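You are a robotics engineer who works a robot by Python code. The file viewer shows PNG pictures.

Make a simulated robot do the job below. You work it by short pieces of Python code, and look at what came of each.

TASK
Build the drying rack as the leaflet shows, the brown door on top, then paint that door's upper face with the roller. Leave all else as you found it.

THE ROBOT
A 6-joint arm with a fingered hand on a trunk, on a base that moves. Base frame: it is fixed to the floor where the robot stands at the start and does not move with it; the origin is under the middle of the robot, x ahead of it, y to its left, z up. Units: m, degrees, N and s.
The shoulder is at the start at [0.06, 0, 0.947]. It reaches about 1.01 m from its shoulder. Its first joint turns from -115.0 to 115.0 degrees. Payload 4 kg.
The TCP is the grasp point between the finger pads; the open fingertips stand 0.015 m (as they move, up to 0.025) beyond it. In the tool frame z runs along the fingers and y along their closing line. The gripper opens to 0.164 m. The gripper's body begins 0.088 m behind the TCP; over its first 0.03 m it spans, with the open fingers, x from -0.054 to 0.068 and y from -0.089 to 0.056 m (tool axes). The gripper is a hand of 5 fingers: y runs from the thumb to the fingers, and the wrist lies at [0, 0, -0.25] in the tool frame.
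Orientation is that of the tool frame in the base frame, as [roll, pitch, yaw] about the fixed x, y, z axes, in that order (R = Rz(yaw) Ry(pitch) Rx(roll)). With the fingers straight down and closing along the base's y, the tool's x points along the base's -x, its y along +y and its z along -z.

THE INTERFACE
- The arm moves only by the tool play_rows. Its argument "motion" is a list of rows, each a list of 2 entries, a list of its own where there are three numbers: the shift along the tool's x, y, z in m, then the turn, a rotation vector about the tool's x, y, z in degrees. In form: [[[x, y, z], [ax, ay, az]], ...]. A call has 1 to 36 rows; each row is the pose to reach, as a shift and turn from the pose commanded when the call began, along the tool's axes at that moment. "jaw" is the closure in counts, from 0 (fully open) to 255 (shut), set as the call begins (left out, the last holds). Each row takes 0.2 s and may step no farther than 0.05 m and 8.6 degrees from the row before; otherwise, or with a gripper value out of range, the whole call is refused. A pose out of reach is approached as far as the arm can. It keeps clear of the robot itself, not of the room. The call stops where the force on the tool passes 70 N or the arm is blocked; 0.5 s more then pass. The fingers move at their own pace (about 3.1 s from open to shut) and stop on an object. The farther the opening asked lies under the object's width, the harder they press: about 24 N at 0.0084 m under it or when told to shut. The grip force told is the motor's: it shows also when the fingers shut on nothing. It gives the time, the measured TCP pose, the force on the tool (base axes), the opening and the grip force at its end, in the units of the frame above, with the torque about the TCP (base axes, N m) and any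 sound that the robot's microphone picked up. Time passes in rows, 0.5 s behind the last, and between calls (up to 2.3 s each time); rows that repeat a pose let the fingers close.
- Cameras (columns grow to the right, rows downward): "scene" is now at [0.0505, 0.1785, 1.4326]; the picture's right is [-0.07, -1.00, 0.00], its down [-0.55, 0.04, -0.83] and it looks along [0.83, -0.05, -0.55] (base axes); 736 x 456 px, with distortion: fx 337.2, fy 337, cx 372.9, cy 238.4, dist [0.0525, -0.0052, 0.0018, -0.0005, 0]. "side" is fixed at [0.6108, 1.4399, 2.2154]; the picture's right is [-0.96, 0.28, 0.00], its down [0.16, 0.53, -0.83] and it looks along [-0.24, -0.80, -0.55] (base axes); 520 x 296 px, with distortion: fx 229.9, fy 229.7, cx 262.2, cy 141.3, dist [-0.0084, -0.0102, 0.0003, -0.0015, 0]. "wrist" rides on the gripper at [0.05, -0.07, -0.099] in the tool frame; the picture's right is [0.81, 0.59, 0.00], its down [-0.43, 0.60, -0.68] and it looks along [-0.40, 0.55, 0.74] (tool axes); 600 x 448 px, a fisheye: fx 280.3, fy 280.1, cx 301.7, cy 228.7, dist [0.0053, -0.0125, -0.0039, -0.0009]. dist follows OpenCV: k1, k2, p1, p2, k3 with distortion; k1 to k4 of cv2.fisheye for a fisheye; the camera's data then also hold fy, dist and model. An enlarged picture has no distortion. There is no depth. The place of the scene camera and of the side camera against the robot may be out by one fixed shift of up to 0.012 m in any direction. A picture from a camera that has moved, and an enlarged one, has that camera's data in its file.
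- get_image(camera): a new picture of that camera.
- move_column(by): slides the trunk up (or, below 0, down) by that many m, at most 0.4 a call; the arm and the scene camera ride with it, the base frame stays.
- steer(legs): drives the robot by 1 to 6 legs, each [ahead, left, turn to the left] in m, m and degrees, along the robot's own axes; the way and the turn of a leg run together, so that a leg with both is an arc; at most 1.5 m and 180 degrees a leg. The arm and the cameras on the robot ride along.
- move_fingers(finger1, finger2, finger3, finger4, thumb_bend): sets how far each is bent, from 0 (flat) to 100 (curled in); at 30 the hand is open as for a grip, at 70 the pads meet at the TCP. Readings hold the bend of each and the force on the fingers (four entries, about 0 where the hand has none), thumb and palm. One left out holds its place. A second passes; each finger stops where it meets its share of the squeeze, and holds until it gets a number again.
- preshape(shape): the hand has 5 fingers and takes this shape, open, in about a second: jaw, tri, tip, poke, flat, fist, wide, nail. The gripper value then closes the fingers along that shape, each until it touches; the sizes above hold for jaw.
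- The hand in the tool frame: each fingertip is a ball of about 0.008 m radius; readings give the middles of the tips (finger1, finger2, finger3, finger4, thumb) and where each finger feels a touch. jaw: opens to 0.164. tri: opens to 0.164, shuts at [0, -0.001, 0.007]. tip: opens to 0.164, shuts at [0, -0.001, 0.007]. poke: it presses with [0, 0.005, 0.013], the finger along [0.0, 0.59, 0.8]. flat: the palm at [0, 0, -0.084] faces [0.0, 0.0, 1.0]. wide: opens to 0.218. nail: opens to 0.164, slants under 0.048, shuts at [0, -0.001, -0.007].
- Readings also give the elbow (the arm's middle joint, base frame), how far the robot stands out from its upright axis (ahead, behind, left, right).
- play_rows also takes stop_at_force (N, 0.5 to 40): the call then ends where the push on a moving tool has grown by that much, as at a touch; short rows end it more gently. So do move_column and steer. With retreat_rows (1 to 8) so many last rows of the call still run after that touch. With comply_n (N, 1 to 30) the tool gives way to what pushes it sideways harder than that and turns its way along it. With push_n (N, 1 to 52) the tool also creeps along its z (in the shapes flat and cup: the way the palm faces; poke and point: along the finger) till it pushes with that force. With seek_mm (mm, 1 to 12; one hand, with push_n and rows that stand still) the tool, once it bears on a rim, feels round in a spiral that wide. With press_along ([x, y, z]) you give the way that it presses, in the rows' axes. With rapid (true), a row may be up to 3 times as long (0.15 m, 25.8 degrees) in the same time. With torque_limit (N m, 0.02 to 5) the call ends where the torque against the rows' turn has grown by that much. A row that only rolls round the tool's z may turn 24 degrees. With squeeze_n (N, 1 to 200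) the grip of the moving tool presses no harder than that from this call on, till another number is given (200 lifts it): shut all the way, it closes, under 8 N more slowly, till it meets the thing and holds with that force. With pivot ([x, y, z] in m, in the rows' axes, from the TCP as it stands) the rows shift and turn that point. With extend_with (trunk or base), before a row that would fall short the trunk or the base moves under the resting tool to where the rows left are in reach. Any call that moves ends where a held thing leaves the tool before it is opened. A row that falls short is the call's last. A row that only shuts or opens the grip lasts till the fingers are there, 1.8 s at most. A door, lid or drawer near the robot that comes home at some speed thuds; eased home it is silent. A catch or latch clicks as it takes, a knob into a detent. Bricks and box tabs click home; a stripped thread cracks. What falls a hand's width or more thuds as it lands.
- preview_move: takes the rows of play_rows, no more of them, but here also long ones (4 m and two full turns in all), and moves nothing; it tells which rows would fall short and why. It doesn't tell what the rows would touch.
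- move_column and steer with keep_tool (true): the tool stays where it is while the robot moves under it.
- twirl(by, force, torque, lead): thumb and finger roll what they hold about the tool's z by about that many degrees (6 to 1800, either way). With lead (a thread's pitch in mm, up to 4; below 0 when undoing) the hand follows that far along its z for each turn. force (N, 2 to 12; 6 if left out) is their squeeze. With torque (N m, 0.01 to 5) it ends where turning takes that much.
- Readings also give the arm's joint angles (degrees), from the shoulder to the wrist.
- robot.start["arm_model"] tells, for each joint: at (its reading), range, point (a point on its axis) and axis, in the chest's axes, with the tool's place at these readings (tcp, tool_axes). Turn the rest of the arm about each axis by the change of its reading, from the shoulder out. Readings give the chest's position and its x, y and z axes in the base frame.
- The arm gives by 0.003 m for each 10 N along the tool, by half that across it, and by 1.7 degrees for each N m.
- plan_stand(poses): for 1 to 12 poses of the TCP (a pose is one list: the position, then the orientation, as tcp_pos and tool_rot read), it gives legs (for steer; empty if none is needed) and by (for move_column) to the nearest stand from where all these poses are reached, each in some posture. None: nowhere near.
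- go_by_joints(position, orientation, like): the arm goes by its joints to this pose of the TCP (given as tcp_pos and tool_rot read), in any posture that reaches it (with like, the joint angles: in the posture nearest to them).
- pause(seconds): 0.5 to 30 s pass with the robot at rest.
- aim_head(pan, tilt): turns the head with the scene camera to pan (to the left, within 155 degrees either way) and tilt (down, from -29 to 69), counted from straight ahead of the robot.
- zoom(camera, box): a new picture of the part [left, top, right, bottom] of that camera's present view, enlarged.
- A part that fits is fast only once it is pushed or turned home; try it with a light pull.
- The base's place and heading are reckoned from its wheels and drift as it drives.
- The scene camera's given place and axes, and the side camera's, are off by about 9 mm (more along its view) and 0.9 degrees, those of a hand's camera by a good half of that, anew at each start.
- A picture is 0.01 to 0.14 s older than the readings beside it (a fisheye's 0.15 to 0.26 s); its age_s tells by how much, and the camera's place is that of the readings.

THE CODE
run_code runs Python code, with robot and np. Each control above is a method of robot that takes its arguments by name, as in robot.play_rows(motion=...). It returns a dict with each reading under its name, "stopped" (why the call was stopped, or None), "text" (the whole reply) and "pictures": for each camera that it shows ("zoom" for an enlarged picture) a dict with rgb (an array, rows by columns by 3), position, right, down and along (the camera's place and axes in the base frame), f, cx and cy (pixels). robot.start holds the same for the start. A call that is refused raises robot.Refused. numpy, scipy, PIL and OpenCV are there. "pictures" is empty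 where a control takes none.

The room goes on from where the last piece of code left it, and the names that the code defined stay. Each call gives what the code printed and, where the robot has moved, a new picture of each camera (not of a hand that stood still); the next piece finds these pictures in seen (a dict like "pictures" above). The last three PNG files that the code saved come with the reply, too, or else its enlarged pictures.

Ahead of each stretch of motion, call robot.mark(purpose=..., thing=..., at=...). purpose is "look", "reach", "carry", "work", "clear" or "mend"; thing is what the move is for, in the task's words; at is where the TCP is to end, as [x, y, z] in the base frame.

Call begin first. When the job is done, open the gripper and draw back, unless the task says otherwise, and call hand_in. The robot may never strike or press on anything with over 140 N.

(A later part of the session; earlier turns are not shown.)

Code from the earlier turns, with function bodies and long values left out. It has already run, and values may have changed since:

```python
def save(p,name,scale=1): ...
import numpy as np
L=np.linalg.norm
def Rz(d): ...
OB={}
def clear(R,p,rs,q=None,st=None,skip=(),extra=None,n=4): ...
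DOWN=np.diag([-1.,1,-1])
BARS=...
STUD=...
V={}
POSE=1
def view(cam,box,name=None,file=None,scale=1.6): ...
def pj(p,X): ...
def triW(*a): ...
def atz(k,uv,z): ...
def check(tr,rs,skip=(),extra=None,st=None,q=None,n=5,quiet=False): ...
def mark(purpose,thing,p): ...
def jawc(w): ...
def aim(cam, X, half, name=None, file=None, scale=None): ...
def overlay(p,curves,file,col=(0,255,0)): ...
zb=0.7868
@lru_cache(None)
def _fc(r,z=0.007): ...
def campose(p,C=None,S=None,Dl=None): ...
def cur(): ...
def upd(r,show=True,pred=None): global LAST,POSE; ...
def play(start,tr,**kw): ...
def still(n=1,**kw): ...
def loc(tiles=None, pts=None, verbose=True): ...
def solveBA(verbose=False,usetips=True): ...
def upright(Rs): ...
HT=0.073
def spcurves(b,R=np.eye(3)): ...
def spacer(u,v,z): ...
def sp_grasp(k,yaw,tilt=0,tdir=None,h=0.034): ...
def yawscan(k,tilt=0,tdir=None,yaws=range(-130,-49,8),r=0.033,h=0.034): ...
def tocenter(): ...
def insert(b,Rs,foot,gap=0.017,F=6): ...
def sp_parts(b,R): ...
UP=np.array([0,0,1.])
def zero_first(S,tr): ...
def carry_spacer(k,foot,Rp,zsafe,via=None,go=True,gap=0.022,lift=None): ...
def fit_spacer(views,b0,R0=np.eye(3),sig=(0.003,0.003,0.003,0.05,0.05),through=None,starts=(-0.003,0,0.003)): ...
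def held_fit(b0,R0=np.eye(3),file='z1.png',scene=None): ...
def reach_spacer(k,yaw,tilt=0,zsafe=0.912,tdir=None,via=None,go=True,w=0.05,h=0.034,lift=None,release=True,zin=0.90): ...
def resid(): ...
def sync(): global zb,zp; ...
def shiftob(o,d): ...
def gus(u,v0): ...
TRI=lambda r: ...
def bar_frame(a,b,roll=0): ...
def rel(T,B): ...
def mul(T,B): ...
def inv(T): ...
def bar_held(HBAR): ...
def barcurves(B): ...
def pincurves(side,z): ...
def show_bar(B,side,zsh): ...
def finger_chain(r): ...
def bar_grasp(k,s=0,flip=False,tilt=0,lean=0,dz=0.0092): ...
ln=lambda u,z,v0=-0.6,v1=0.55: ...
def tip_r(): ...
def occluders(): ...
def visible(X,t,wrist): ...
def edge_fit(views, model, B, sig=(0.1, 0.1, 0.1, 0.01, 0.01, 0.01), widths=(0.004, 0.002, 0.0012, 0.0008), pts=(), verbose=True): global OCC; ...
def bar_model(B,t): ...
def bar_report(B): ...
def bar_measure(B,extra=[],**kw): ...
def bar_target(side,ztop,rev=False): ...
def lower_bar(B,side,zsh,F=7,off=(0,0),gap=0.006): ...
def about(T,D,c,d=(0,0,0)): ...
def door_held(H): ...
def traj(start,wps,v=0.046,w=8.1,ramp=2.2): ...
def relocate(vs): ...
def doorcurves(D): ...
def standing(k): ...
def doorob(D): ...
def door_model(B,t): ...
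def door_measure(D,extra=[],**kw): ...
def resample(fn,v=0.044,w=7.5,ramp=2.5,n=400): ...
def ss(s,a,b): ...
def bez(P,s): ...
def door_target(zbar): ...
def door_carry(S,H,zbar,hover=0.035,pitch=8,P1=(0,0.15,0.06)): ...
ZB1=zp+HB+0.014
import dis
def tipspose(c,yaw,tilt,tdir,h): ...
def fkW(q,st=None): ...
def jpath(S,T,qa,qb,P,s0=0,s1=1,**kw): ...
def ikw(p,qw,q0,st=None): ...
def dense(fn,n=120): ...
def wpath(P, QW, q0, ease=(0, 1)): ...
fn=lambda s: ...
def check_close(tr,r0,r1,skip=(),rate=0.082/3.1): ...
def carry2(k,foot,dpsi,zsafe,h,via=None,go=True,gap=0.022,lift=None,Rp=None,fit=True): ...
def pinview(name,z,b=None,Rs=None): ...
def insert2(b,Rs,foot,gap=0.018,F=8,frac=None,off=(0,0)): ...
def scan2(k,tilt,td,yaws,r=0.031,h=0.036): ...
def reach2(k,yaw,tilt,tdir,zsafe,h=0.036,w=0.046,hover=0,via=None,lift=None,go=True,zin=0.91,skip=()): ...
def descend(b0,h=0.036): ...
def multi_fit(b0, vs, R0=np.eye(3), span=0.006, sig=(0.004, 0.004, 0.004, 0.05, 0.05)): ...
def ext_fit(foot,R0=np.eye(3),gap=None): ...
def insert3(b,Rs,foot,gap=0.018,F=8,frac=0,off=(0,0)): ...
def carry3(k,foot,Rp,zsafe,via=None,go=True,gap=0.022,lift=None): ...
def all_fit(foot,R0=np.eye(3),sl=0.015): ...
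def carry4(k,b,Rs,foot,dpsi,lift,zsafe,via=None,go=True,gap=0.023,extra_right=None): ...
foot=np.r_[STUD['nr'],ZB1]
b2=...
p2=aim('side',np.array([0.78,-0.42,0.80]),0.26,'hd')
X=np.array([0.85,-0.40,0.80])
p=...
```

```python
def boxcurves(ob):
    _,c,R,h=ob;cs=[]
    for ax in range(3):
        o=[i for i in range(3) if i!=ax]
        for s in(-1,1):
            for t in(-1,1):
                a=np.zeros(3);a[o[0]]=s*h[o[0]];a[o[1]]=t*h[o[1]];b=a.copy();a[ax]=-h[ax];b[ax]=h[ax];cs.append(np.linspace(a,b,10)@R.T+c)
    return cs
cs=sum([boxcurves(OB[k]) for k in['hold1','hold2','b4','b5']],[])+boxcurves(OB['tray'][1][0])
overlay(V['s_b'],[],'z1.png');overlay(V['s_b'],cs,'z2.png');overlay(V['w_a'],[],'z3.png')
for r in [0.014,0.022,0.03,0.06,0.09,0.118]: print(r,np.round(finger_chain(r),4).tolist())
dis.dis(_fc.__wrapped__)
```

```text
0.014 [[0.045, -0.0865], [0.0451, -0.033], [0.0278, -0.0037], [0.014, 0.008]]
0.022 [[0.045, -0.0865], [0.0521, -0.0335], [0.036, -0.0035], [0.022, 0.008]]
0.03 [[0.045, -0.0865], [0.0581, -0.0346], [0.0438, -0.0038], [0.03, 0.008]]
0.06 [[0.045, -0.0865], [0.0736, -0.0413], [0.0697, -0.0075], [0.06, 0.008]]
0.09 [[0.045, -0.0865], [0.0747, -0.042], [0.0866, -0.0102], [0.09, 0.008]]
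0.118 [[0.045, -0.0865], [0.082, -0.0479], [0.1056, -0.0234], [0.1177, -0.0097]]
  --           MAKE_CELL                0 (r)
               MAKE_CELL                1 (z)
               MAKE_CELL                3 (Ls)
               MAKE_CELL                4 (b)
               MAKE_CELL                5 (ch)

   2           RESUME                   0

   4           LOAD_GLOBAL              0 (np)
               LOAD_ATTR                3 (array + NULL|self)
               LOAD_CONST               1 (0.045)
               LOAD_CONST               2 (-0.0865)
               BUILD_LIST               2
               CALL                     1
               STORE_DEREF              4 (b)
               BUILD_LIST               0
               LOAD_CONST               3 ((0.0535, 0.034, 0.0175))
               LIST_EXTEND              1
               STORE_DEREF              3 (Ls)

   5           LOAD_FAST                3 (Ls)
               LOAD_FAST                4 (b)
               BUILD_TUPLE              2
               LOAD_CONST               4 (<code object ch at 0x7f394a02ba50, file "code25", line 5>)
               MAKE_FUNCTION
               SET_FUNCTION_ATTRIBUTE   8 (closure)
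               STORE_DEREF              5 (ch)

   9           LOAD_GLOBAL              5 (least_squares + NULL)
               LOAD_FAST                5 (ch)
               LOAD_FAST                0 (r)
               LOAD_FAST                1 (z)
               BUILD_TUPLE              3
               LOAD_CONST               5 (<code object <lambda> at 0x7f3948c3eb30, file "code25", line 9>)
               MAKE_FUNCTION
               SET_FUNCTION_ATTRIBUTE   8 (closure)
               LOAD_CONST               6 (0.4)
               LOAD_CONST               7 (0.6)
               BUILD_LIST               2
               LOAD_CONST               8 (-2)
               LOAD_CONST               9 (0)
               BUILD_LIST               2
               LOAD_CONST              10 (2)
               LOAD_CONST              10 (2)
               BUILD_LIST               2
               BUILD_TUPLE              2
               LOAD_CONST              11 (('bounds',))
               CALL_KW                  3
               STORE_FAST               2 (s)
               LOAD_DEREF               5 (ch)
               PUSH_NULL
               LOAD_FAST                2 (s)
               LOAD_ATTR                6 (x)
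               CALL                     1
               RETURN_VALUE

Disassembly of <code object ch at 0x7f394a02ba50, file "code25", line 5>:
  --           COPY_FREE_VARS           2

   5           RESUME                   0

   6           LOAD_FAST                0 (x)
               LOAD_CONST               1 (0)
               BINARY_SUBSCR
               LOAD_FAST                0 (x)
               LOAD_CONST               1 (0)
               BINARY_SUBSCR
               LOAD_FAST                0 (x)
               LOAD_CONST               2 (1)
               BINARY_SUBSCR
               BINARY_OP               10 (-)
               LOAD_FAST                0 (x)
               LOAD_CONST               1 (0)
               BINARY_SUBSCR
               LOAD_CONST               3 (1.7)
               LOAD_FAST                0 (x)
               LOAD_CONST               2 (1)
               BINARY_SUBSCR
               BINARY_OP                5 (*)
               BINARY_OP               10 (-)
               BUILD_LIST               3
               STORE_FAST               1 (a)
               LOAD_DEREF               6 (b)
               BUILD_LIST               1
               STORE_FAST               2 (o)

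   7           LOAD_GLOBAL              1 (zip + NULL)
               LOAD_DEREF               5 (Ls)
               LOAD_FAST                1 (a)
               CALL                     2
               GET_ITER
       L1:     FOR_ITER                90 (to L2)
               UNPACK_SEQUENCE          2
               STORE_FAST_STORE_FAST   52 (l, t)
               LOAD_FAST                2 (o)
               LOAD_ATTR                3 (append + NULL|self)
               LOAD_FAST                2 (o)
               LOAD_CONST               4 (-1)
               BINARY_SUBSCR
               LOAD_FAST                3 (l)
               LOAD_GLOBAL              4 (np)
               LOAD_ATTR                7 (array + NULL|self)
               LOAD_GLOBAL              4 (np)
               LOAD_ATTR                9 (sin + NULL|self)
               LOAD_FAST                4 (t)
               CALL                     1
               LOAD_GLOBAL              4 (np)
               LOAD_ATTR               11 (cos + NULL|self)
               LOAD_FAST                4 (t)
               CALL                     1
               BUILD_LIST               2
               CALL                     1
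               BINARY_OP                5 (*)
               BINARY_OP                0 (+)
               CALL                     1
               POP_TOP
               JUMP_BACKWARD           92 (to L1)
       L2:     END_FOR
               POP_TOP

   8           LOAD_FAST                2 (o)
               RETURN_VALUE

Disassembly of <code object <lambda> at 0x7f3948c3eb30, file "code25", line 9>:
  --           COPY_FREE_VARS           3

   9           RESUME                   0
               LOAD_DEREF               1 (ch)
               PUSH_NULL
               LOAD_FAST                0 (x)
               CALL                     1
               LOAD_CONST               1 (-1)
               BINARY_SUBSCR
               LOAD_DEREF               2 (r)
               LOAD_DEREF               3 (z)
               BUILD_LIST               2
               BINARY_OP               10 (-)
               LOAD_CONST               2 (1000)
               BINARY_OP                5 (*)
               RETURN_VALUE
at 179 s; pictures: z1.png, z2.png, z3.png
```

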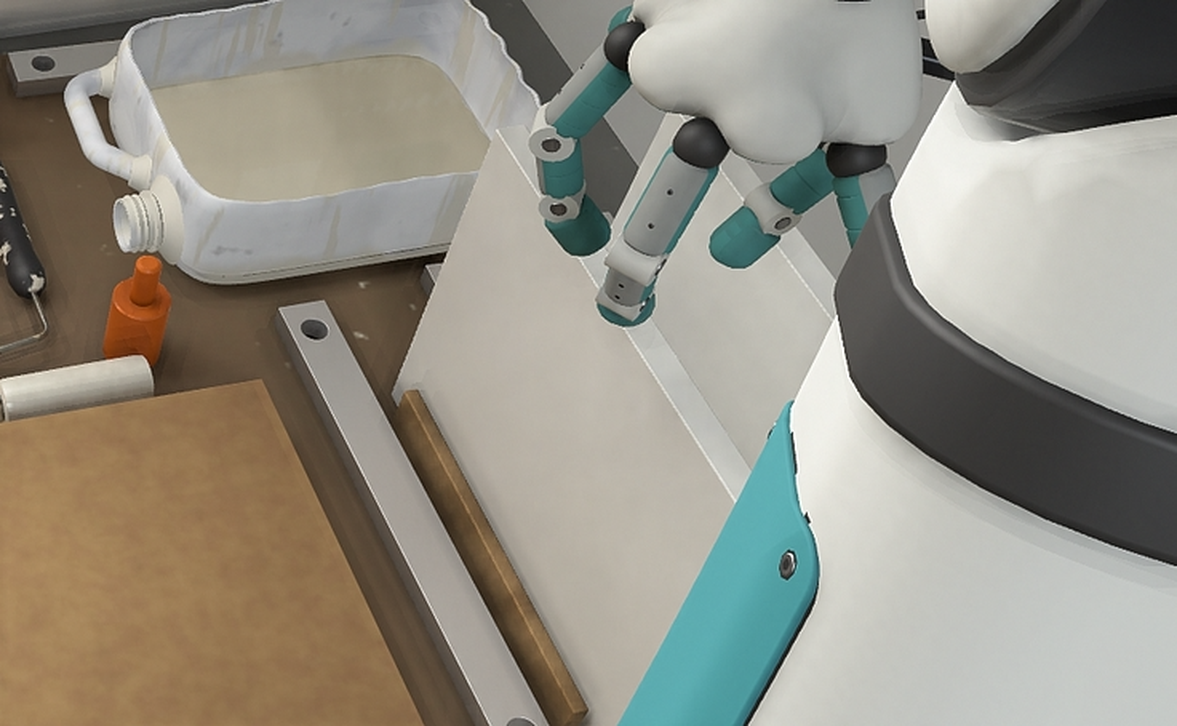

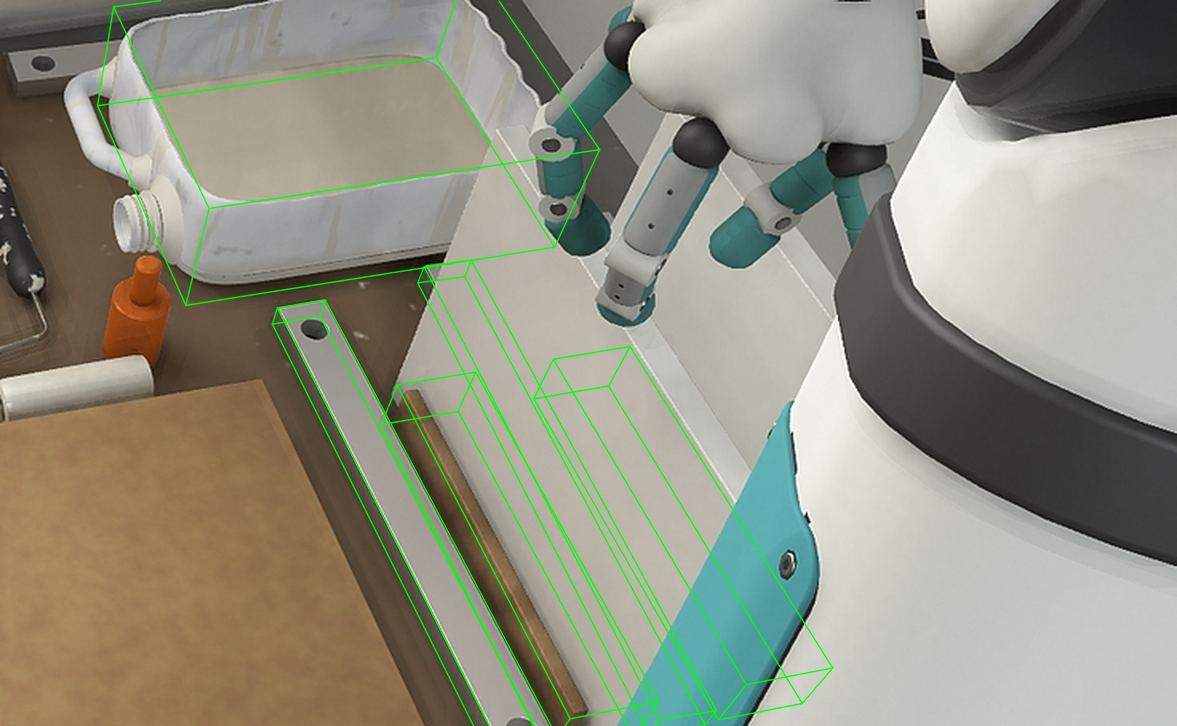

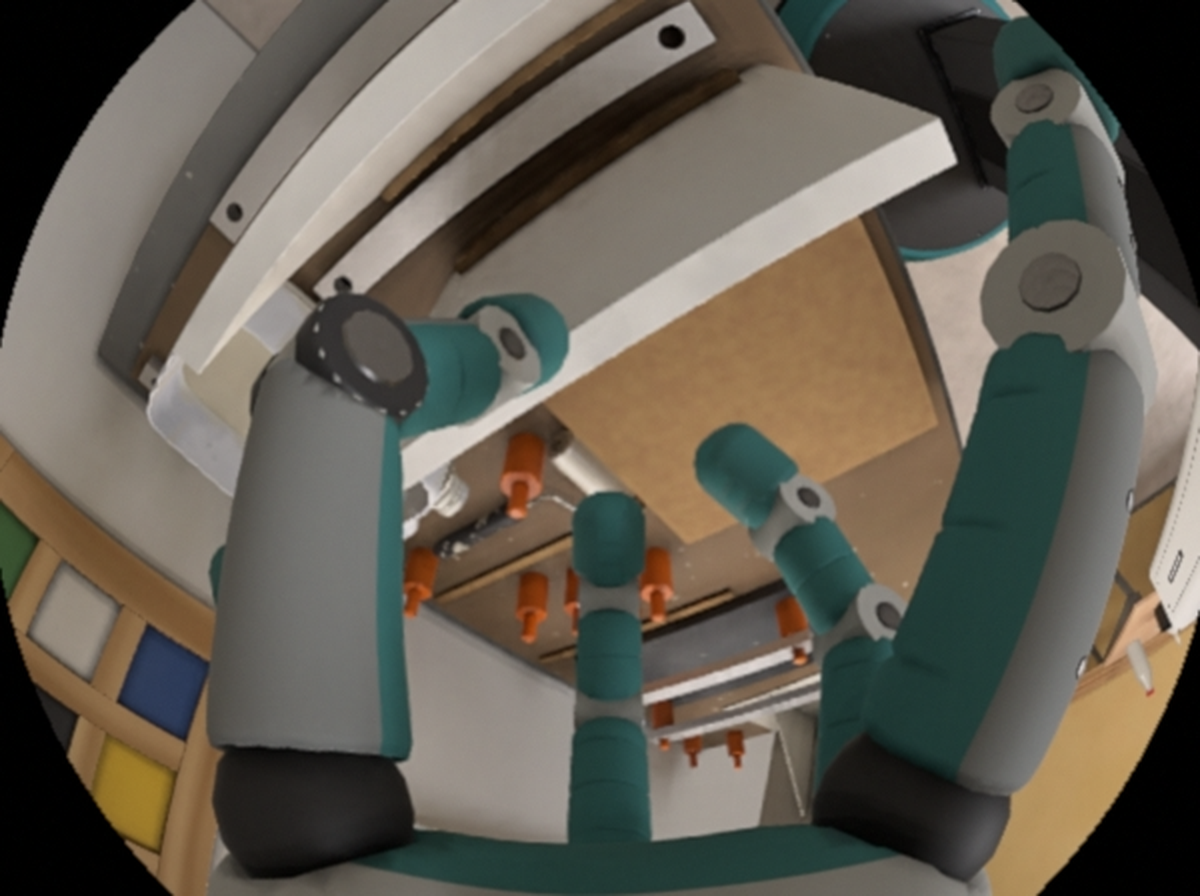

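```python
print(triW(('hd',(472,373)),('s_b',(404,394))),triW(('hd',(337,501)),('s_b',(314,329))))
print(atz('s_b',(404,394),0.817),atz('s_b',(417,391),0.817),atz('s_b',(586,711),0.817),atz('hd',(457,338),0.817),atz('hd',(417,248),0.817))
S=cur()
Rg,pg=bar_grasp('b4',s=0.081);print(Rg,pg)
tr=[S]+traj(S,[(None,S[1]+[-0.008,-0.011,0.065],0.02),(Rg,[0.84,-0.25,0.96],0.08),(Rg,pg+UP*0.085,0,0.035)])
e,bb,_=check(tr,0.031)
print(clear(Rg,pg,[0.014,0.031,0.031,0.014,0.031],skip=('b4','bench')))
```

```text
(array([ 0.8264, -0.3831,  0.8196]), array([0.002, 0.002])) (array([ 0.8917, -0.3604,  0.8012]), array([0.0002, 0.0002]))
[ 0.8264 -0.3827  0.817 ] [ 0.8269 -0.3903  0.817 ] [ 0.6291 -0.3906  0.817 ] [ 0.827  -0.4132  0.817 ] [ 0.8277 -0.4783  0.817 ]
[[-0.9999 -0.0172  0.    ]
 [-0.0172  0.9999  0.    ]
 [ 0.      0.     -1.    ]] [ 0.8425 -0.3592  0.8018]
16 rows; ik err 0.0 qmin [ -12.   15.   95.   -0.   25. -118.] qmax [ 27.  38. 121.  40.  51. -70.] dq 6.0 
   [(0.0021, 'nr2', 't2', 1), (0.0062, 'door1', 't4', 0), (0.0121, 'br1', 't5', 0), (0.0148, 'nr1', 't5', 0), (0.0232, 'd2', 'cam', 15)]
[(-0.0018, 'hold1', 'f1'), (-0.0004, 'brown', 'f2'), (0.0221, 'd2', 'cam'), (0.0238, 'b5', 'f5')]
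at 179 s; pictures: none, as the robot has not moved
```

```python
Rg=Rz(5)@Rg
tr=[S]+traj(S,[(None,S[1]+[-0.004,-0.006,0.065],0.015),(Rg,[0.84,-0.25,0.96],0.08),(Rg,pg+UP*0.085,0,0.035)])
e,bb,_=check(tr,0.032)
if e<0.5 and bb[0][0]>0.002:
    mark('reach','bar',pg)
    play(S,tr,jaw=jawc(0.048),squeeze_n=200)
    r=upd(robot.move_fingers(finger1=100,finger4=100,finger2=60,finger3=60,thumb_bend=59));print(r['fingertips']);loc()
    overlay(view('wrist',None,'wb',None,2),barcurves(bar_frame(*BARS['b4'])),'z1.png')
    overlay(aim('side',cur()[1],0.2,'db'),barcurves(bar_frame(*BARS['b4'])),'z2.png')
    overlay(aim('scene',foot+UP*0.02,0.12),spcurves(foot),'z3.png')
```

```text
17 rows; ik err 0.0 qmin [ -12.   16.   95.   -0.   25. -123.] qmax [ 27.  38. 120.  40.  51. -69.] dq 6.0 
   [(0.0036, 'nr2', 't2', 1), (0.0057, 'door1', 't4', 0), (0.0122, 'br1', 't5', 0), (0.0157, 'nr1', 't5', 0), (0.0188, 'd2', 'cam', 16)]
t 184.5 stop None p [ 0.844  -0.3587  0.8859] F [-0.8 -0.1  0.4] M [-0.   -0.01  0.02] w 0.0496 gf 0.1 bend [58.0, 58.0, 59.0, 58.0, 58.0] ff [0.0, 0.0, 0.0, 0.0, 0.1, 0.0] q [  26.4   38.    95.1    0.    46.5 -122.4] chest z 1.1305
   read-pred [ 0.6  1.4 -0.7] [-0.17 -0.2  -0.21]
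   off target [ 0.6  0.5 -0.5]
t 185.8 stop None p [ 0.8441 -0.358   0.8853] F [0.5 0.4 0.3] M [0.   0.01 0.01] w 0.0197 gf 0.1 bend [76.0, 60.0, 60.0, 76.0, 59.0] ff [0.0, 0.0, 0.1, 0.0, 0.0, 0.0] q [  26.4   38.    95.1    0.    46.5 -122.4] chest z 1.1305
   >> ['mean force: [0.03, -0.25, 0.07]']
[[0.0063, -0.0009, -0.0073], [0.0167, 0.0229, 0.0066], [-0.0171, 0.0225, 0.0059], [-0.005, 0.0008, -0.0069], [0.0, -0.0311, 0.0057]]
   loc 3 specks rms 0.53 delta [-0.8  0.5  0.2] [0.01 0.03 0.07] sd [0.7 0.3 0.9] p [ 0.8433 -0.3575  0.8855]
at 186 s; pictures: scene, wrist, side, z1.png, z2.png, z3.png
```

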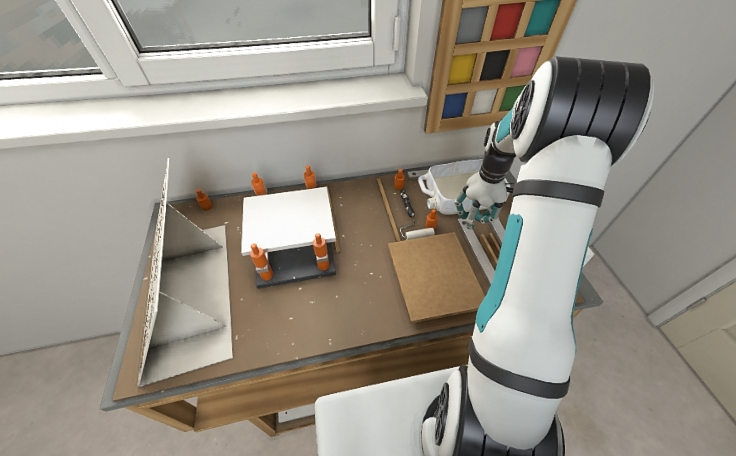

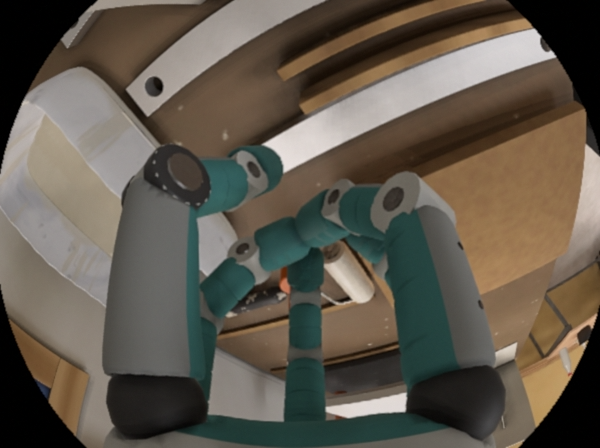

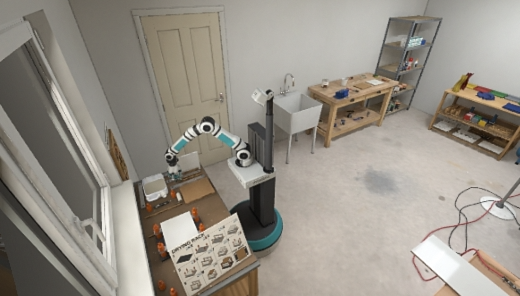

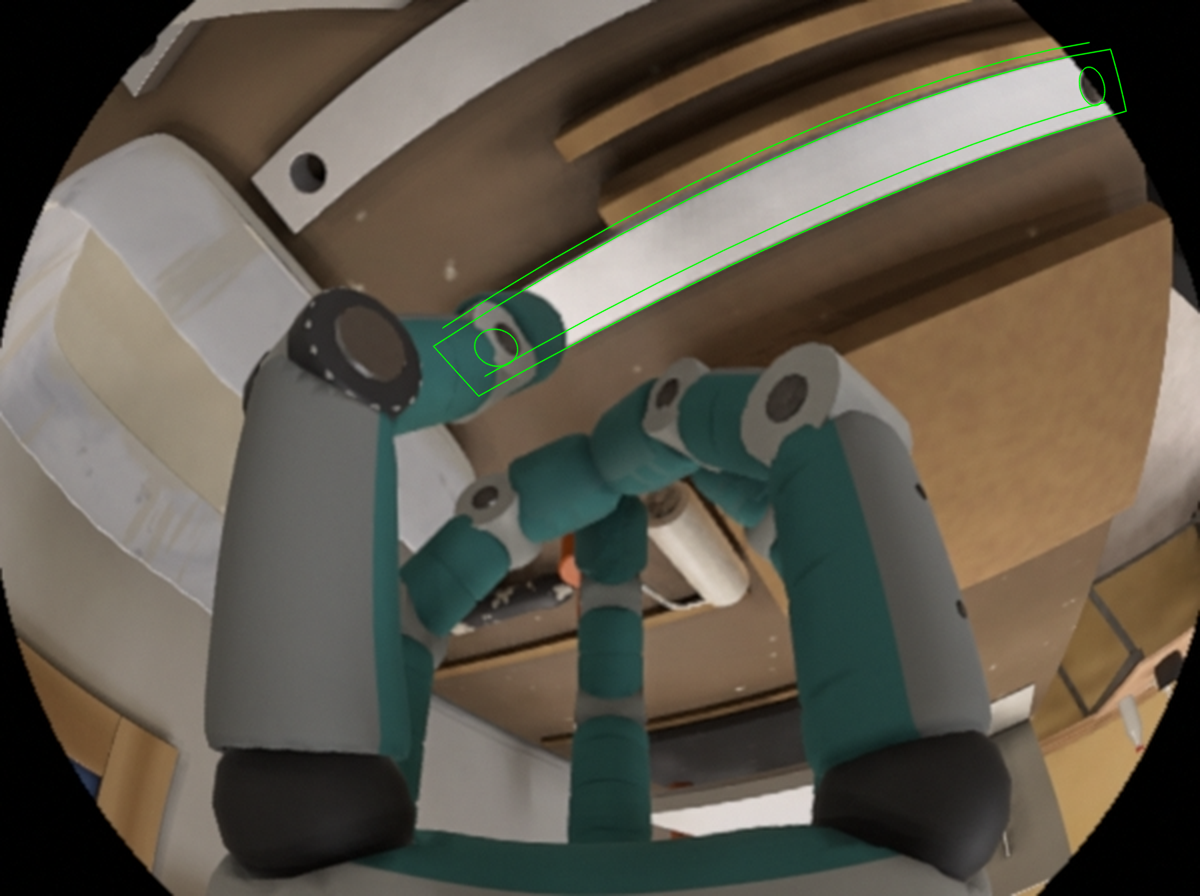

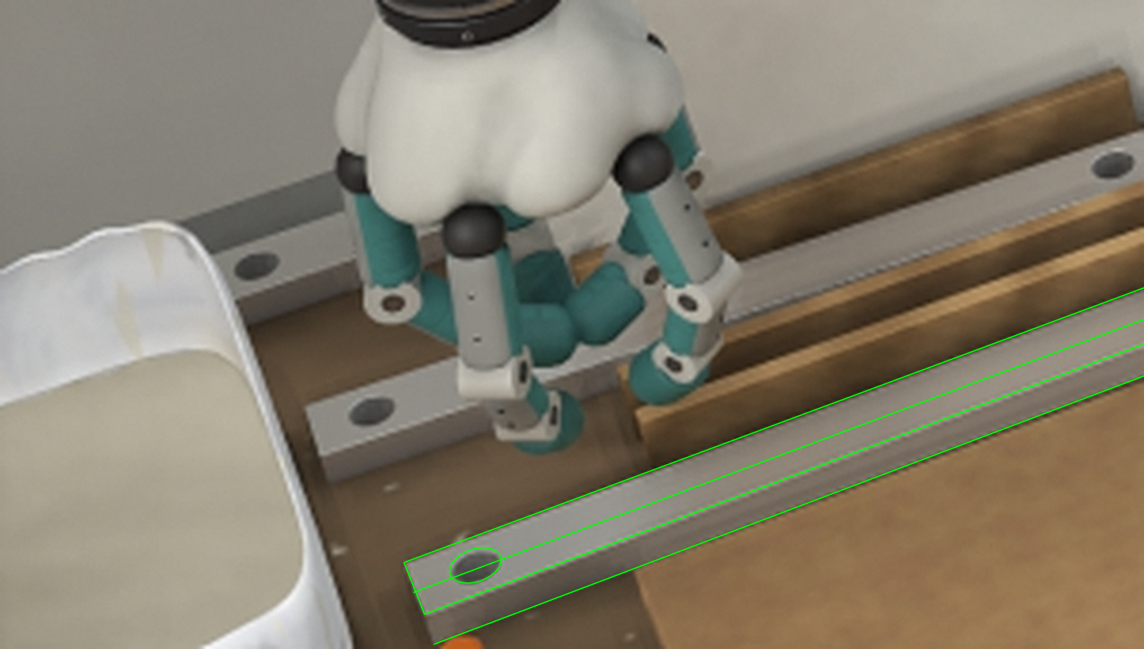

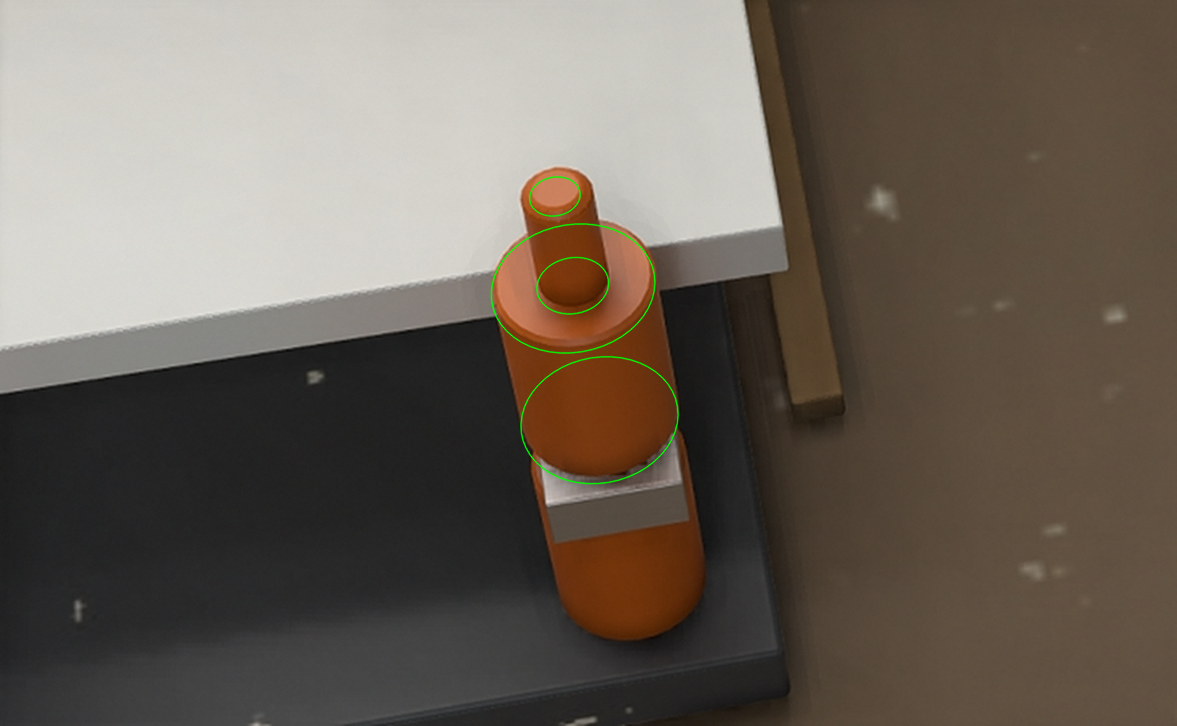

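```python
PIN={}
def measure_pins(z):
    for n in ['nl','nr','fl','fr']:
        X=np.r_[STUD[n],z];vs=[aim('side',X+UP*0.03,0.15),aim('scene',X+UP*0.03,0.1)]
        b,R=fit_spacer(vs,X,sig=(0.002,0.002,0.002,0.005,0.005),starts=(0,));PIN[n]=b+R[:,2]*HT;print(n,((b-X)*1000).round(1))
measure_pins(ZB1)
p=view('wrist',[330,40,590,235],'wz',None,1.9);save(p,'z1.png',1.9)
p2=aim('scene',np.array([0.80,-0.33,0.81]),0.14,'sz');overlay(p2,boxcurves(OB['brown'])+barcurves(bar_frame(*BARS['b4'])),'z2.png')
overlay(p,boxcurves(OB['brown']),'z3.png')
```

```text
fit 549 [86, 262] base [0.819  0.2278 0.8646] lean deg [-0.3  0.3]
nl [-0.2  1.   0.6]
  fit 816 [114, 331] base [0.82   0.0764 0.8647] lean deg [0.1 0. ]
nr [ 0.3 -0.4  0.8]
  fit 533 [94, 209] base [1.0779 0.2282 0.8646] lean deg [-0.  -0.1]
fl [-1.1  0.5  0.7]
  fit 674 [106, 261] base [1.0797 0.0784 0.8647] lean deg [-0.1 -0. ]
fr [0.1 0.6 0.8]
at 186 s; pictures: z1.png, z2.png, z3.png
```

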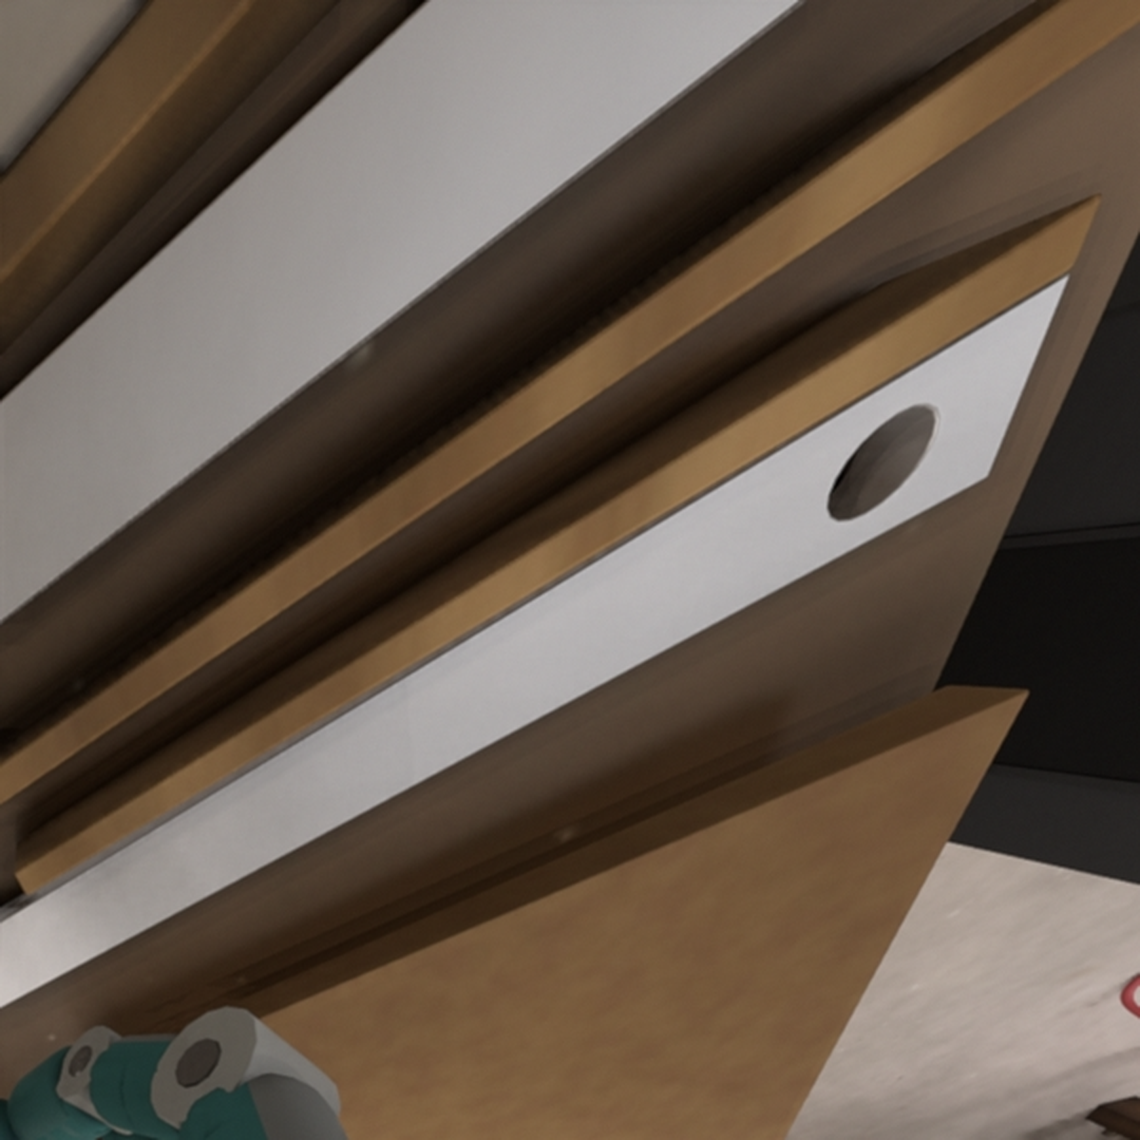

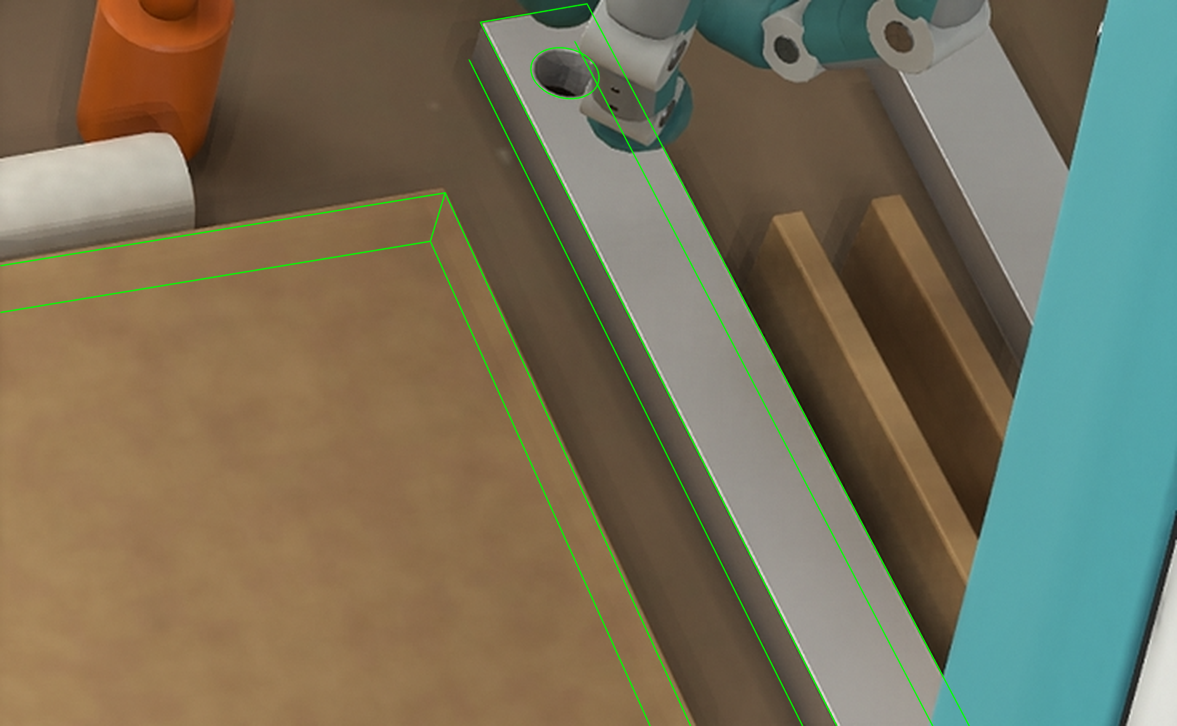

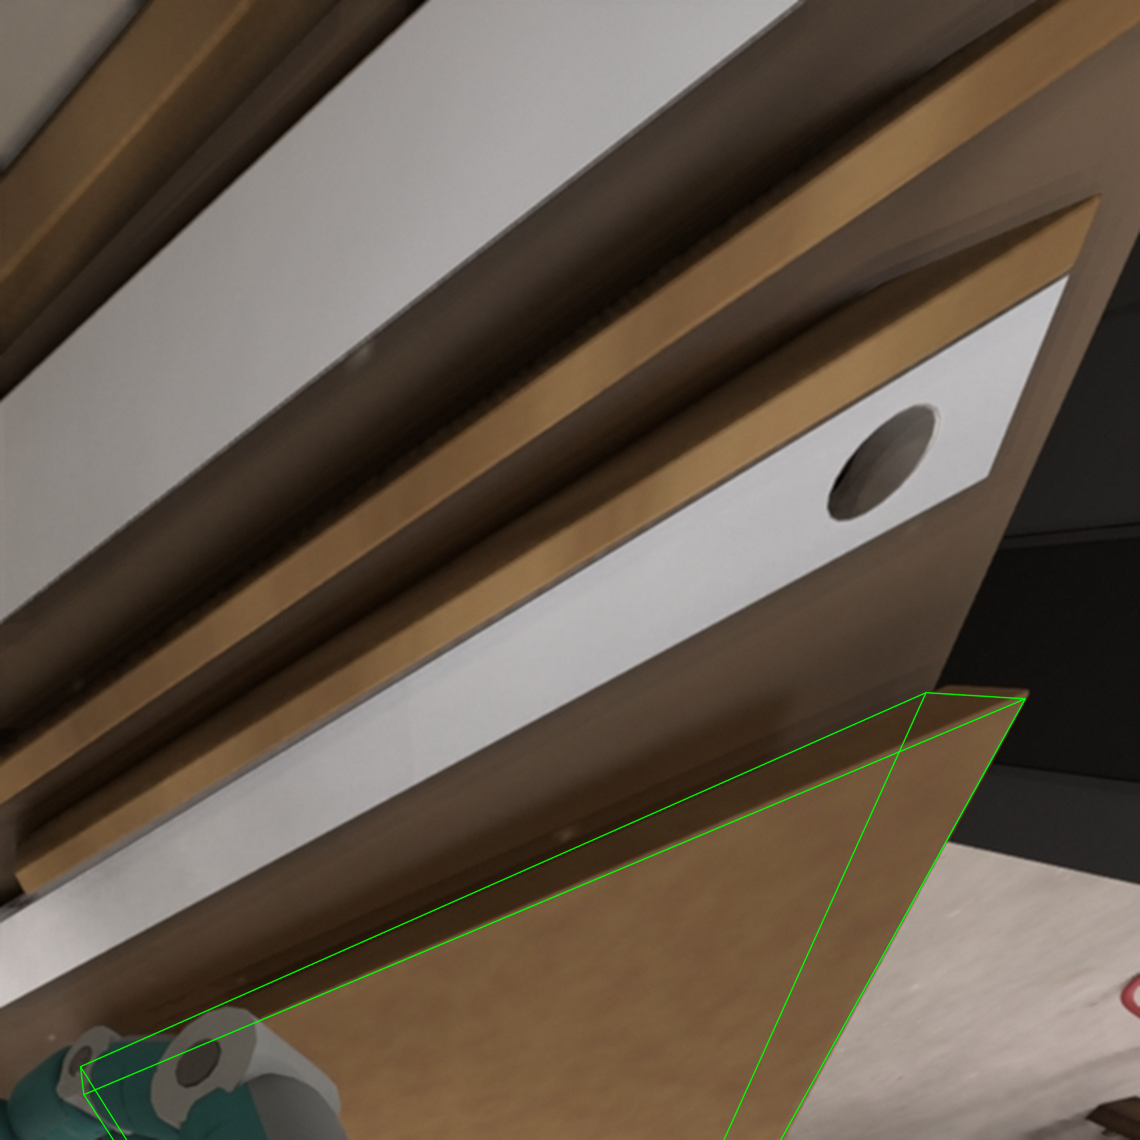

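```python
for uv in [(773,215),(802,211),(872,198),(900,194)]: print(atz('sz',uv,0.817))
print(triW(('sz',(773,215)),('db',(643,421))),triW(('sz',(900,194)),('db',(619,372))))
def bx(lo,hi): lo=np.array(lo,float);hi=np.array(hi,float);return ('b',(lo+hi)/2,np.eye(3),(hi-lo)/2)
OB['hold1']=('u',[bx([0.629,-0.3908,zb],[0.828,-0.3825,0.817]),bx([0.629,-0.4178,zb],[0.828,-0.4095,0.817])])
OB['hold2']=('u',[bx([0.629,-0.4815,zb],[0.828,-0.4730,0.817]),bx([0.629,-0.5085,zb],[0.828,-0.5000,0.817])])
OB['brown']=bx([0.608,-0.3093,0.8066],[0.847,-0.109,0.8218])
CU=lambda a,t:[0.006,a,a,0.006,t]
a,b=map(np.array,BARS['b4']);ax=(b-a)/L(b-a);ay=np.cross(UP,ax);c=(a+b)/2
for dy in [5,8]:
  for s in [0.079,0.082]:
    for off in [0.002,0.003,0.004]:
        R=Rz(dy+np.degrees(np.arctan2(ax[1],ax[0])))@DOWN;p=c+ax*s+ay*off;p[2]=zb+0.0095+0.0065
        print(dy,s,off,clear(R,p,CU(0.0283,0.031),skip=('bench',)))
```

```text
[ 0.8279 -0.3834  0.817 ]
[ 0.8277 -0.3905  0.817 ]
[ 0.8281 -0.408   0.817 ]
[ 0.8279 -0.4149  0.817 ]
(array([ 0.8275, -0.3829,  0.8171]), array([0.0004, 0.0004])) (array([ 0.8285, -0.4152,  0.8147]), array([0.0011, 0.0011]))
5 0.079 0.002 [(-0.0142, 'b4', 't4'), (0.0031, 'hold1', 'f1'), (0.0039, 'brown', 'f2'), (0.0173, 'd2', 'cam')]
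5 0.079 0.003 [(-0.0142, 'b4', 't4'), (0.0031, 'brown', 'f2'), (0.004, 'hold1', 'f1'), (0.0183, 'd2', 'cam')]
5 0.079 0.004 [(-0.0142, 'b4', 't4'), (0.0022, 'brown', 'f2'), (0.005, 'hold1', 'f1'), (0.0193, 'd2', 'cam')]
5 0.082 0.002 [(-0.0142, 'b4', 't4'), (0.0032, 'hold1', 'f1'), (0.0038, 'brown', 'f2'), (0.0173, 'd2', 'cam')]
5 0.082 0.003 [(-0.0142, 'b4', 't4'), (0.003, 'brown', 'f2'), (0.0041, 'hold1', 'f1'), (0.0183, 'd2', 'cam')]
5 0.082 0.004 [(-0.0142, 'b4', 't4'), (0.0021, 'brown', 'f2'), (0.005, 'hold1', 'f1'), (0.0193, 'd2', 'cam')]
8 0.079 0.002 [(-0.0142, 'b4', 't4'), (0.0019, 'hold1', 'f1'), (0.0055, 'brown', 'f2'), (0.0149, 'd2', 'cam')]
8 0.079 0.003 [(-0.0142, 'b4', 't4'), (0.0028, 'hold1', 'f1'), (0.0046, 'brown', 'f2'), (0.0159, 'd2', 'cam')]
8 0.079 0.004 [(-0.0142, 'b4', 't4'), (0.0038, 'brown', 'f2'), (0.0038, 'hold1', 'f1'), (0.0169, 'd2', 'cam')]
8 0.082 0.002 [(-0.0142, 'b4', 't4'), (0.002, 'hold1', 'f1'), (0.0054, 'brown', 'f2'), (0.0149, 'd2', 'cam')]
8 0.082 0.003 [(-0.0142, 'b4', 't4'), (0.0029, 'hold1', 'f1'), (0.0046, 'brown', 'f2'), (0.0159, 'd2', 'cam')]
8 0.082 0.004 [(-0.0142, 'b4', 't4'), (0.0038, 'brown', 'f2'), (0.0038, 'hold1', 'f1'), (0.0169, 'd2', 'cam')]
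at 186 s; pictures: none, as the robot has not moved
```

```python
S=cur();Rg=Rz(5+np.degrees(np.arctan2(ax[1],ax[0])))@DOWN;pg=c+ax*0.080+ay*0.0025;pg[2]=zb+0.0095+0.0065
tr=traj(S,[(Rg,pg+UP*0.04,0.01,0.012),(Rg,pg,0,0.006)],ramp=1)
mark('reach','bar',pg)
r=play(S,tr,stop_at_force=3);print(r['fingertips']);loc()
B=bar_frame(*BARS['b4'])
overlay(view('wrist',[150,60,450,330],'wb',None,1.6),barcurves(B),'z1.png')
overlay(aim('side',cur()[1],0.15,'db'),barcurves(B),'z2.png');overlay(aim('scene',cur()[1],0.1,'sb'),barcurves(B),'z3.png')
```

```text
t 189.8 stop stopped in row 12: the force on the tool changed by as much as was asked; the commanded pose now lies on the row's line, as far along as the tool got p [ 0.8399 -0.3614  0.805 ] F [-0.5  0.4  0.9] M [0.   0.04 0.01] w 0.0201 gf 0.6 bend [76.0, 60.0, 60.0, 76.0, 59.0] ff [0.0, 0.3, 0.0, 0.1, 0.0, 0.0] q [  26.8   46.7   93.9   -0.2   39.6 -122.6] chest z 1.1305
   >> ["stopped in row 12: the force on the tool changed by as much as was asked; the commanded pose now lies on the row's line, as far along as the tool got"]
   off target [-1.6 -2.3  2.1]
[[0.0054, 0.0003, -0.0082], [0.0163, 0.0224, 0.0068], [-0.0171, 0.0225, 0.0059], [-0.0051, 0.001, -0.0077], [0.0, -0.0311, 0.0057]]
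   loc: too few specks
at 190 s; pictures: scene, wrist, side, z1.png, z2.png, z3.png
```

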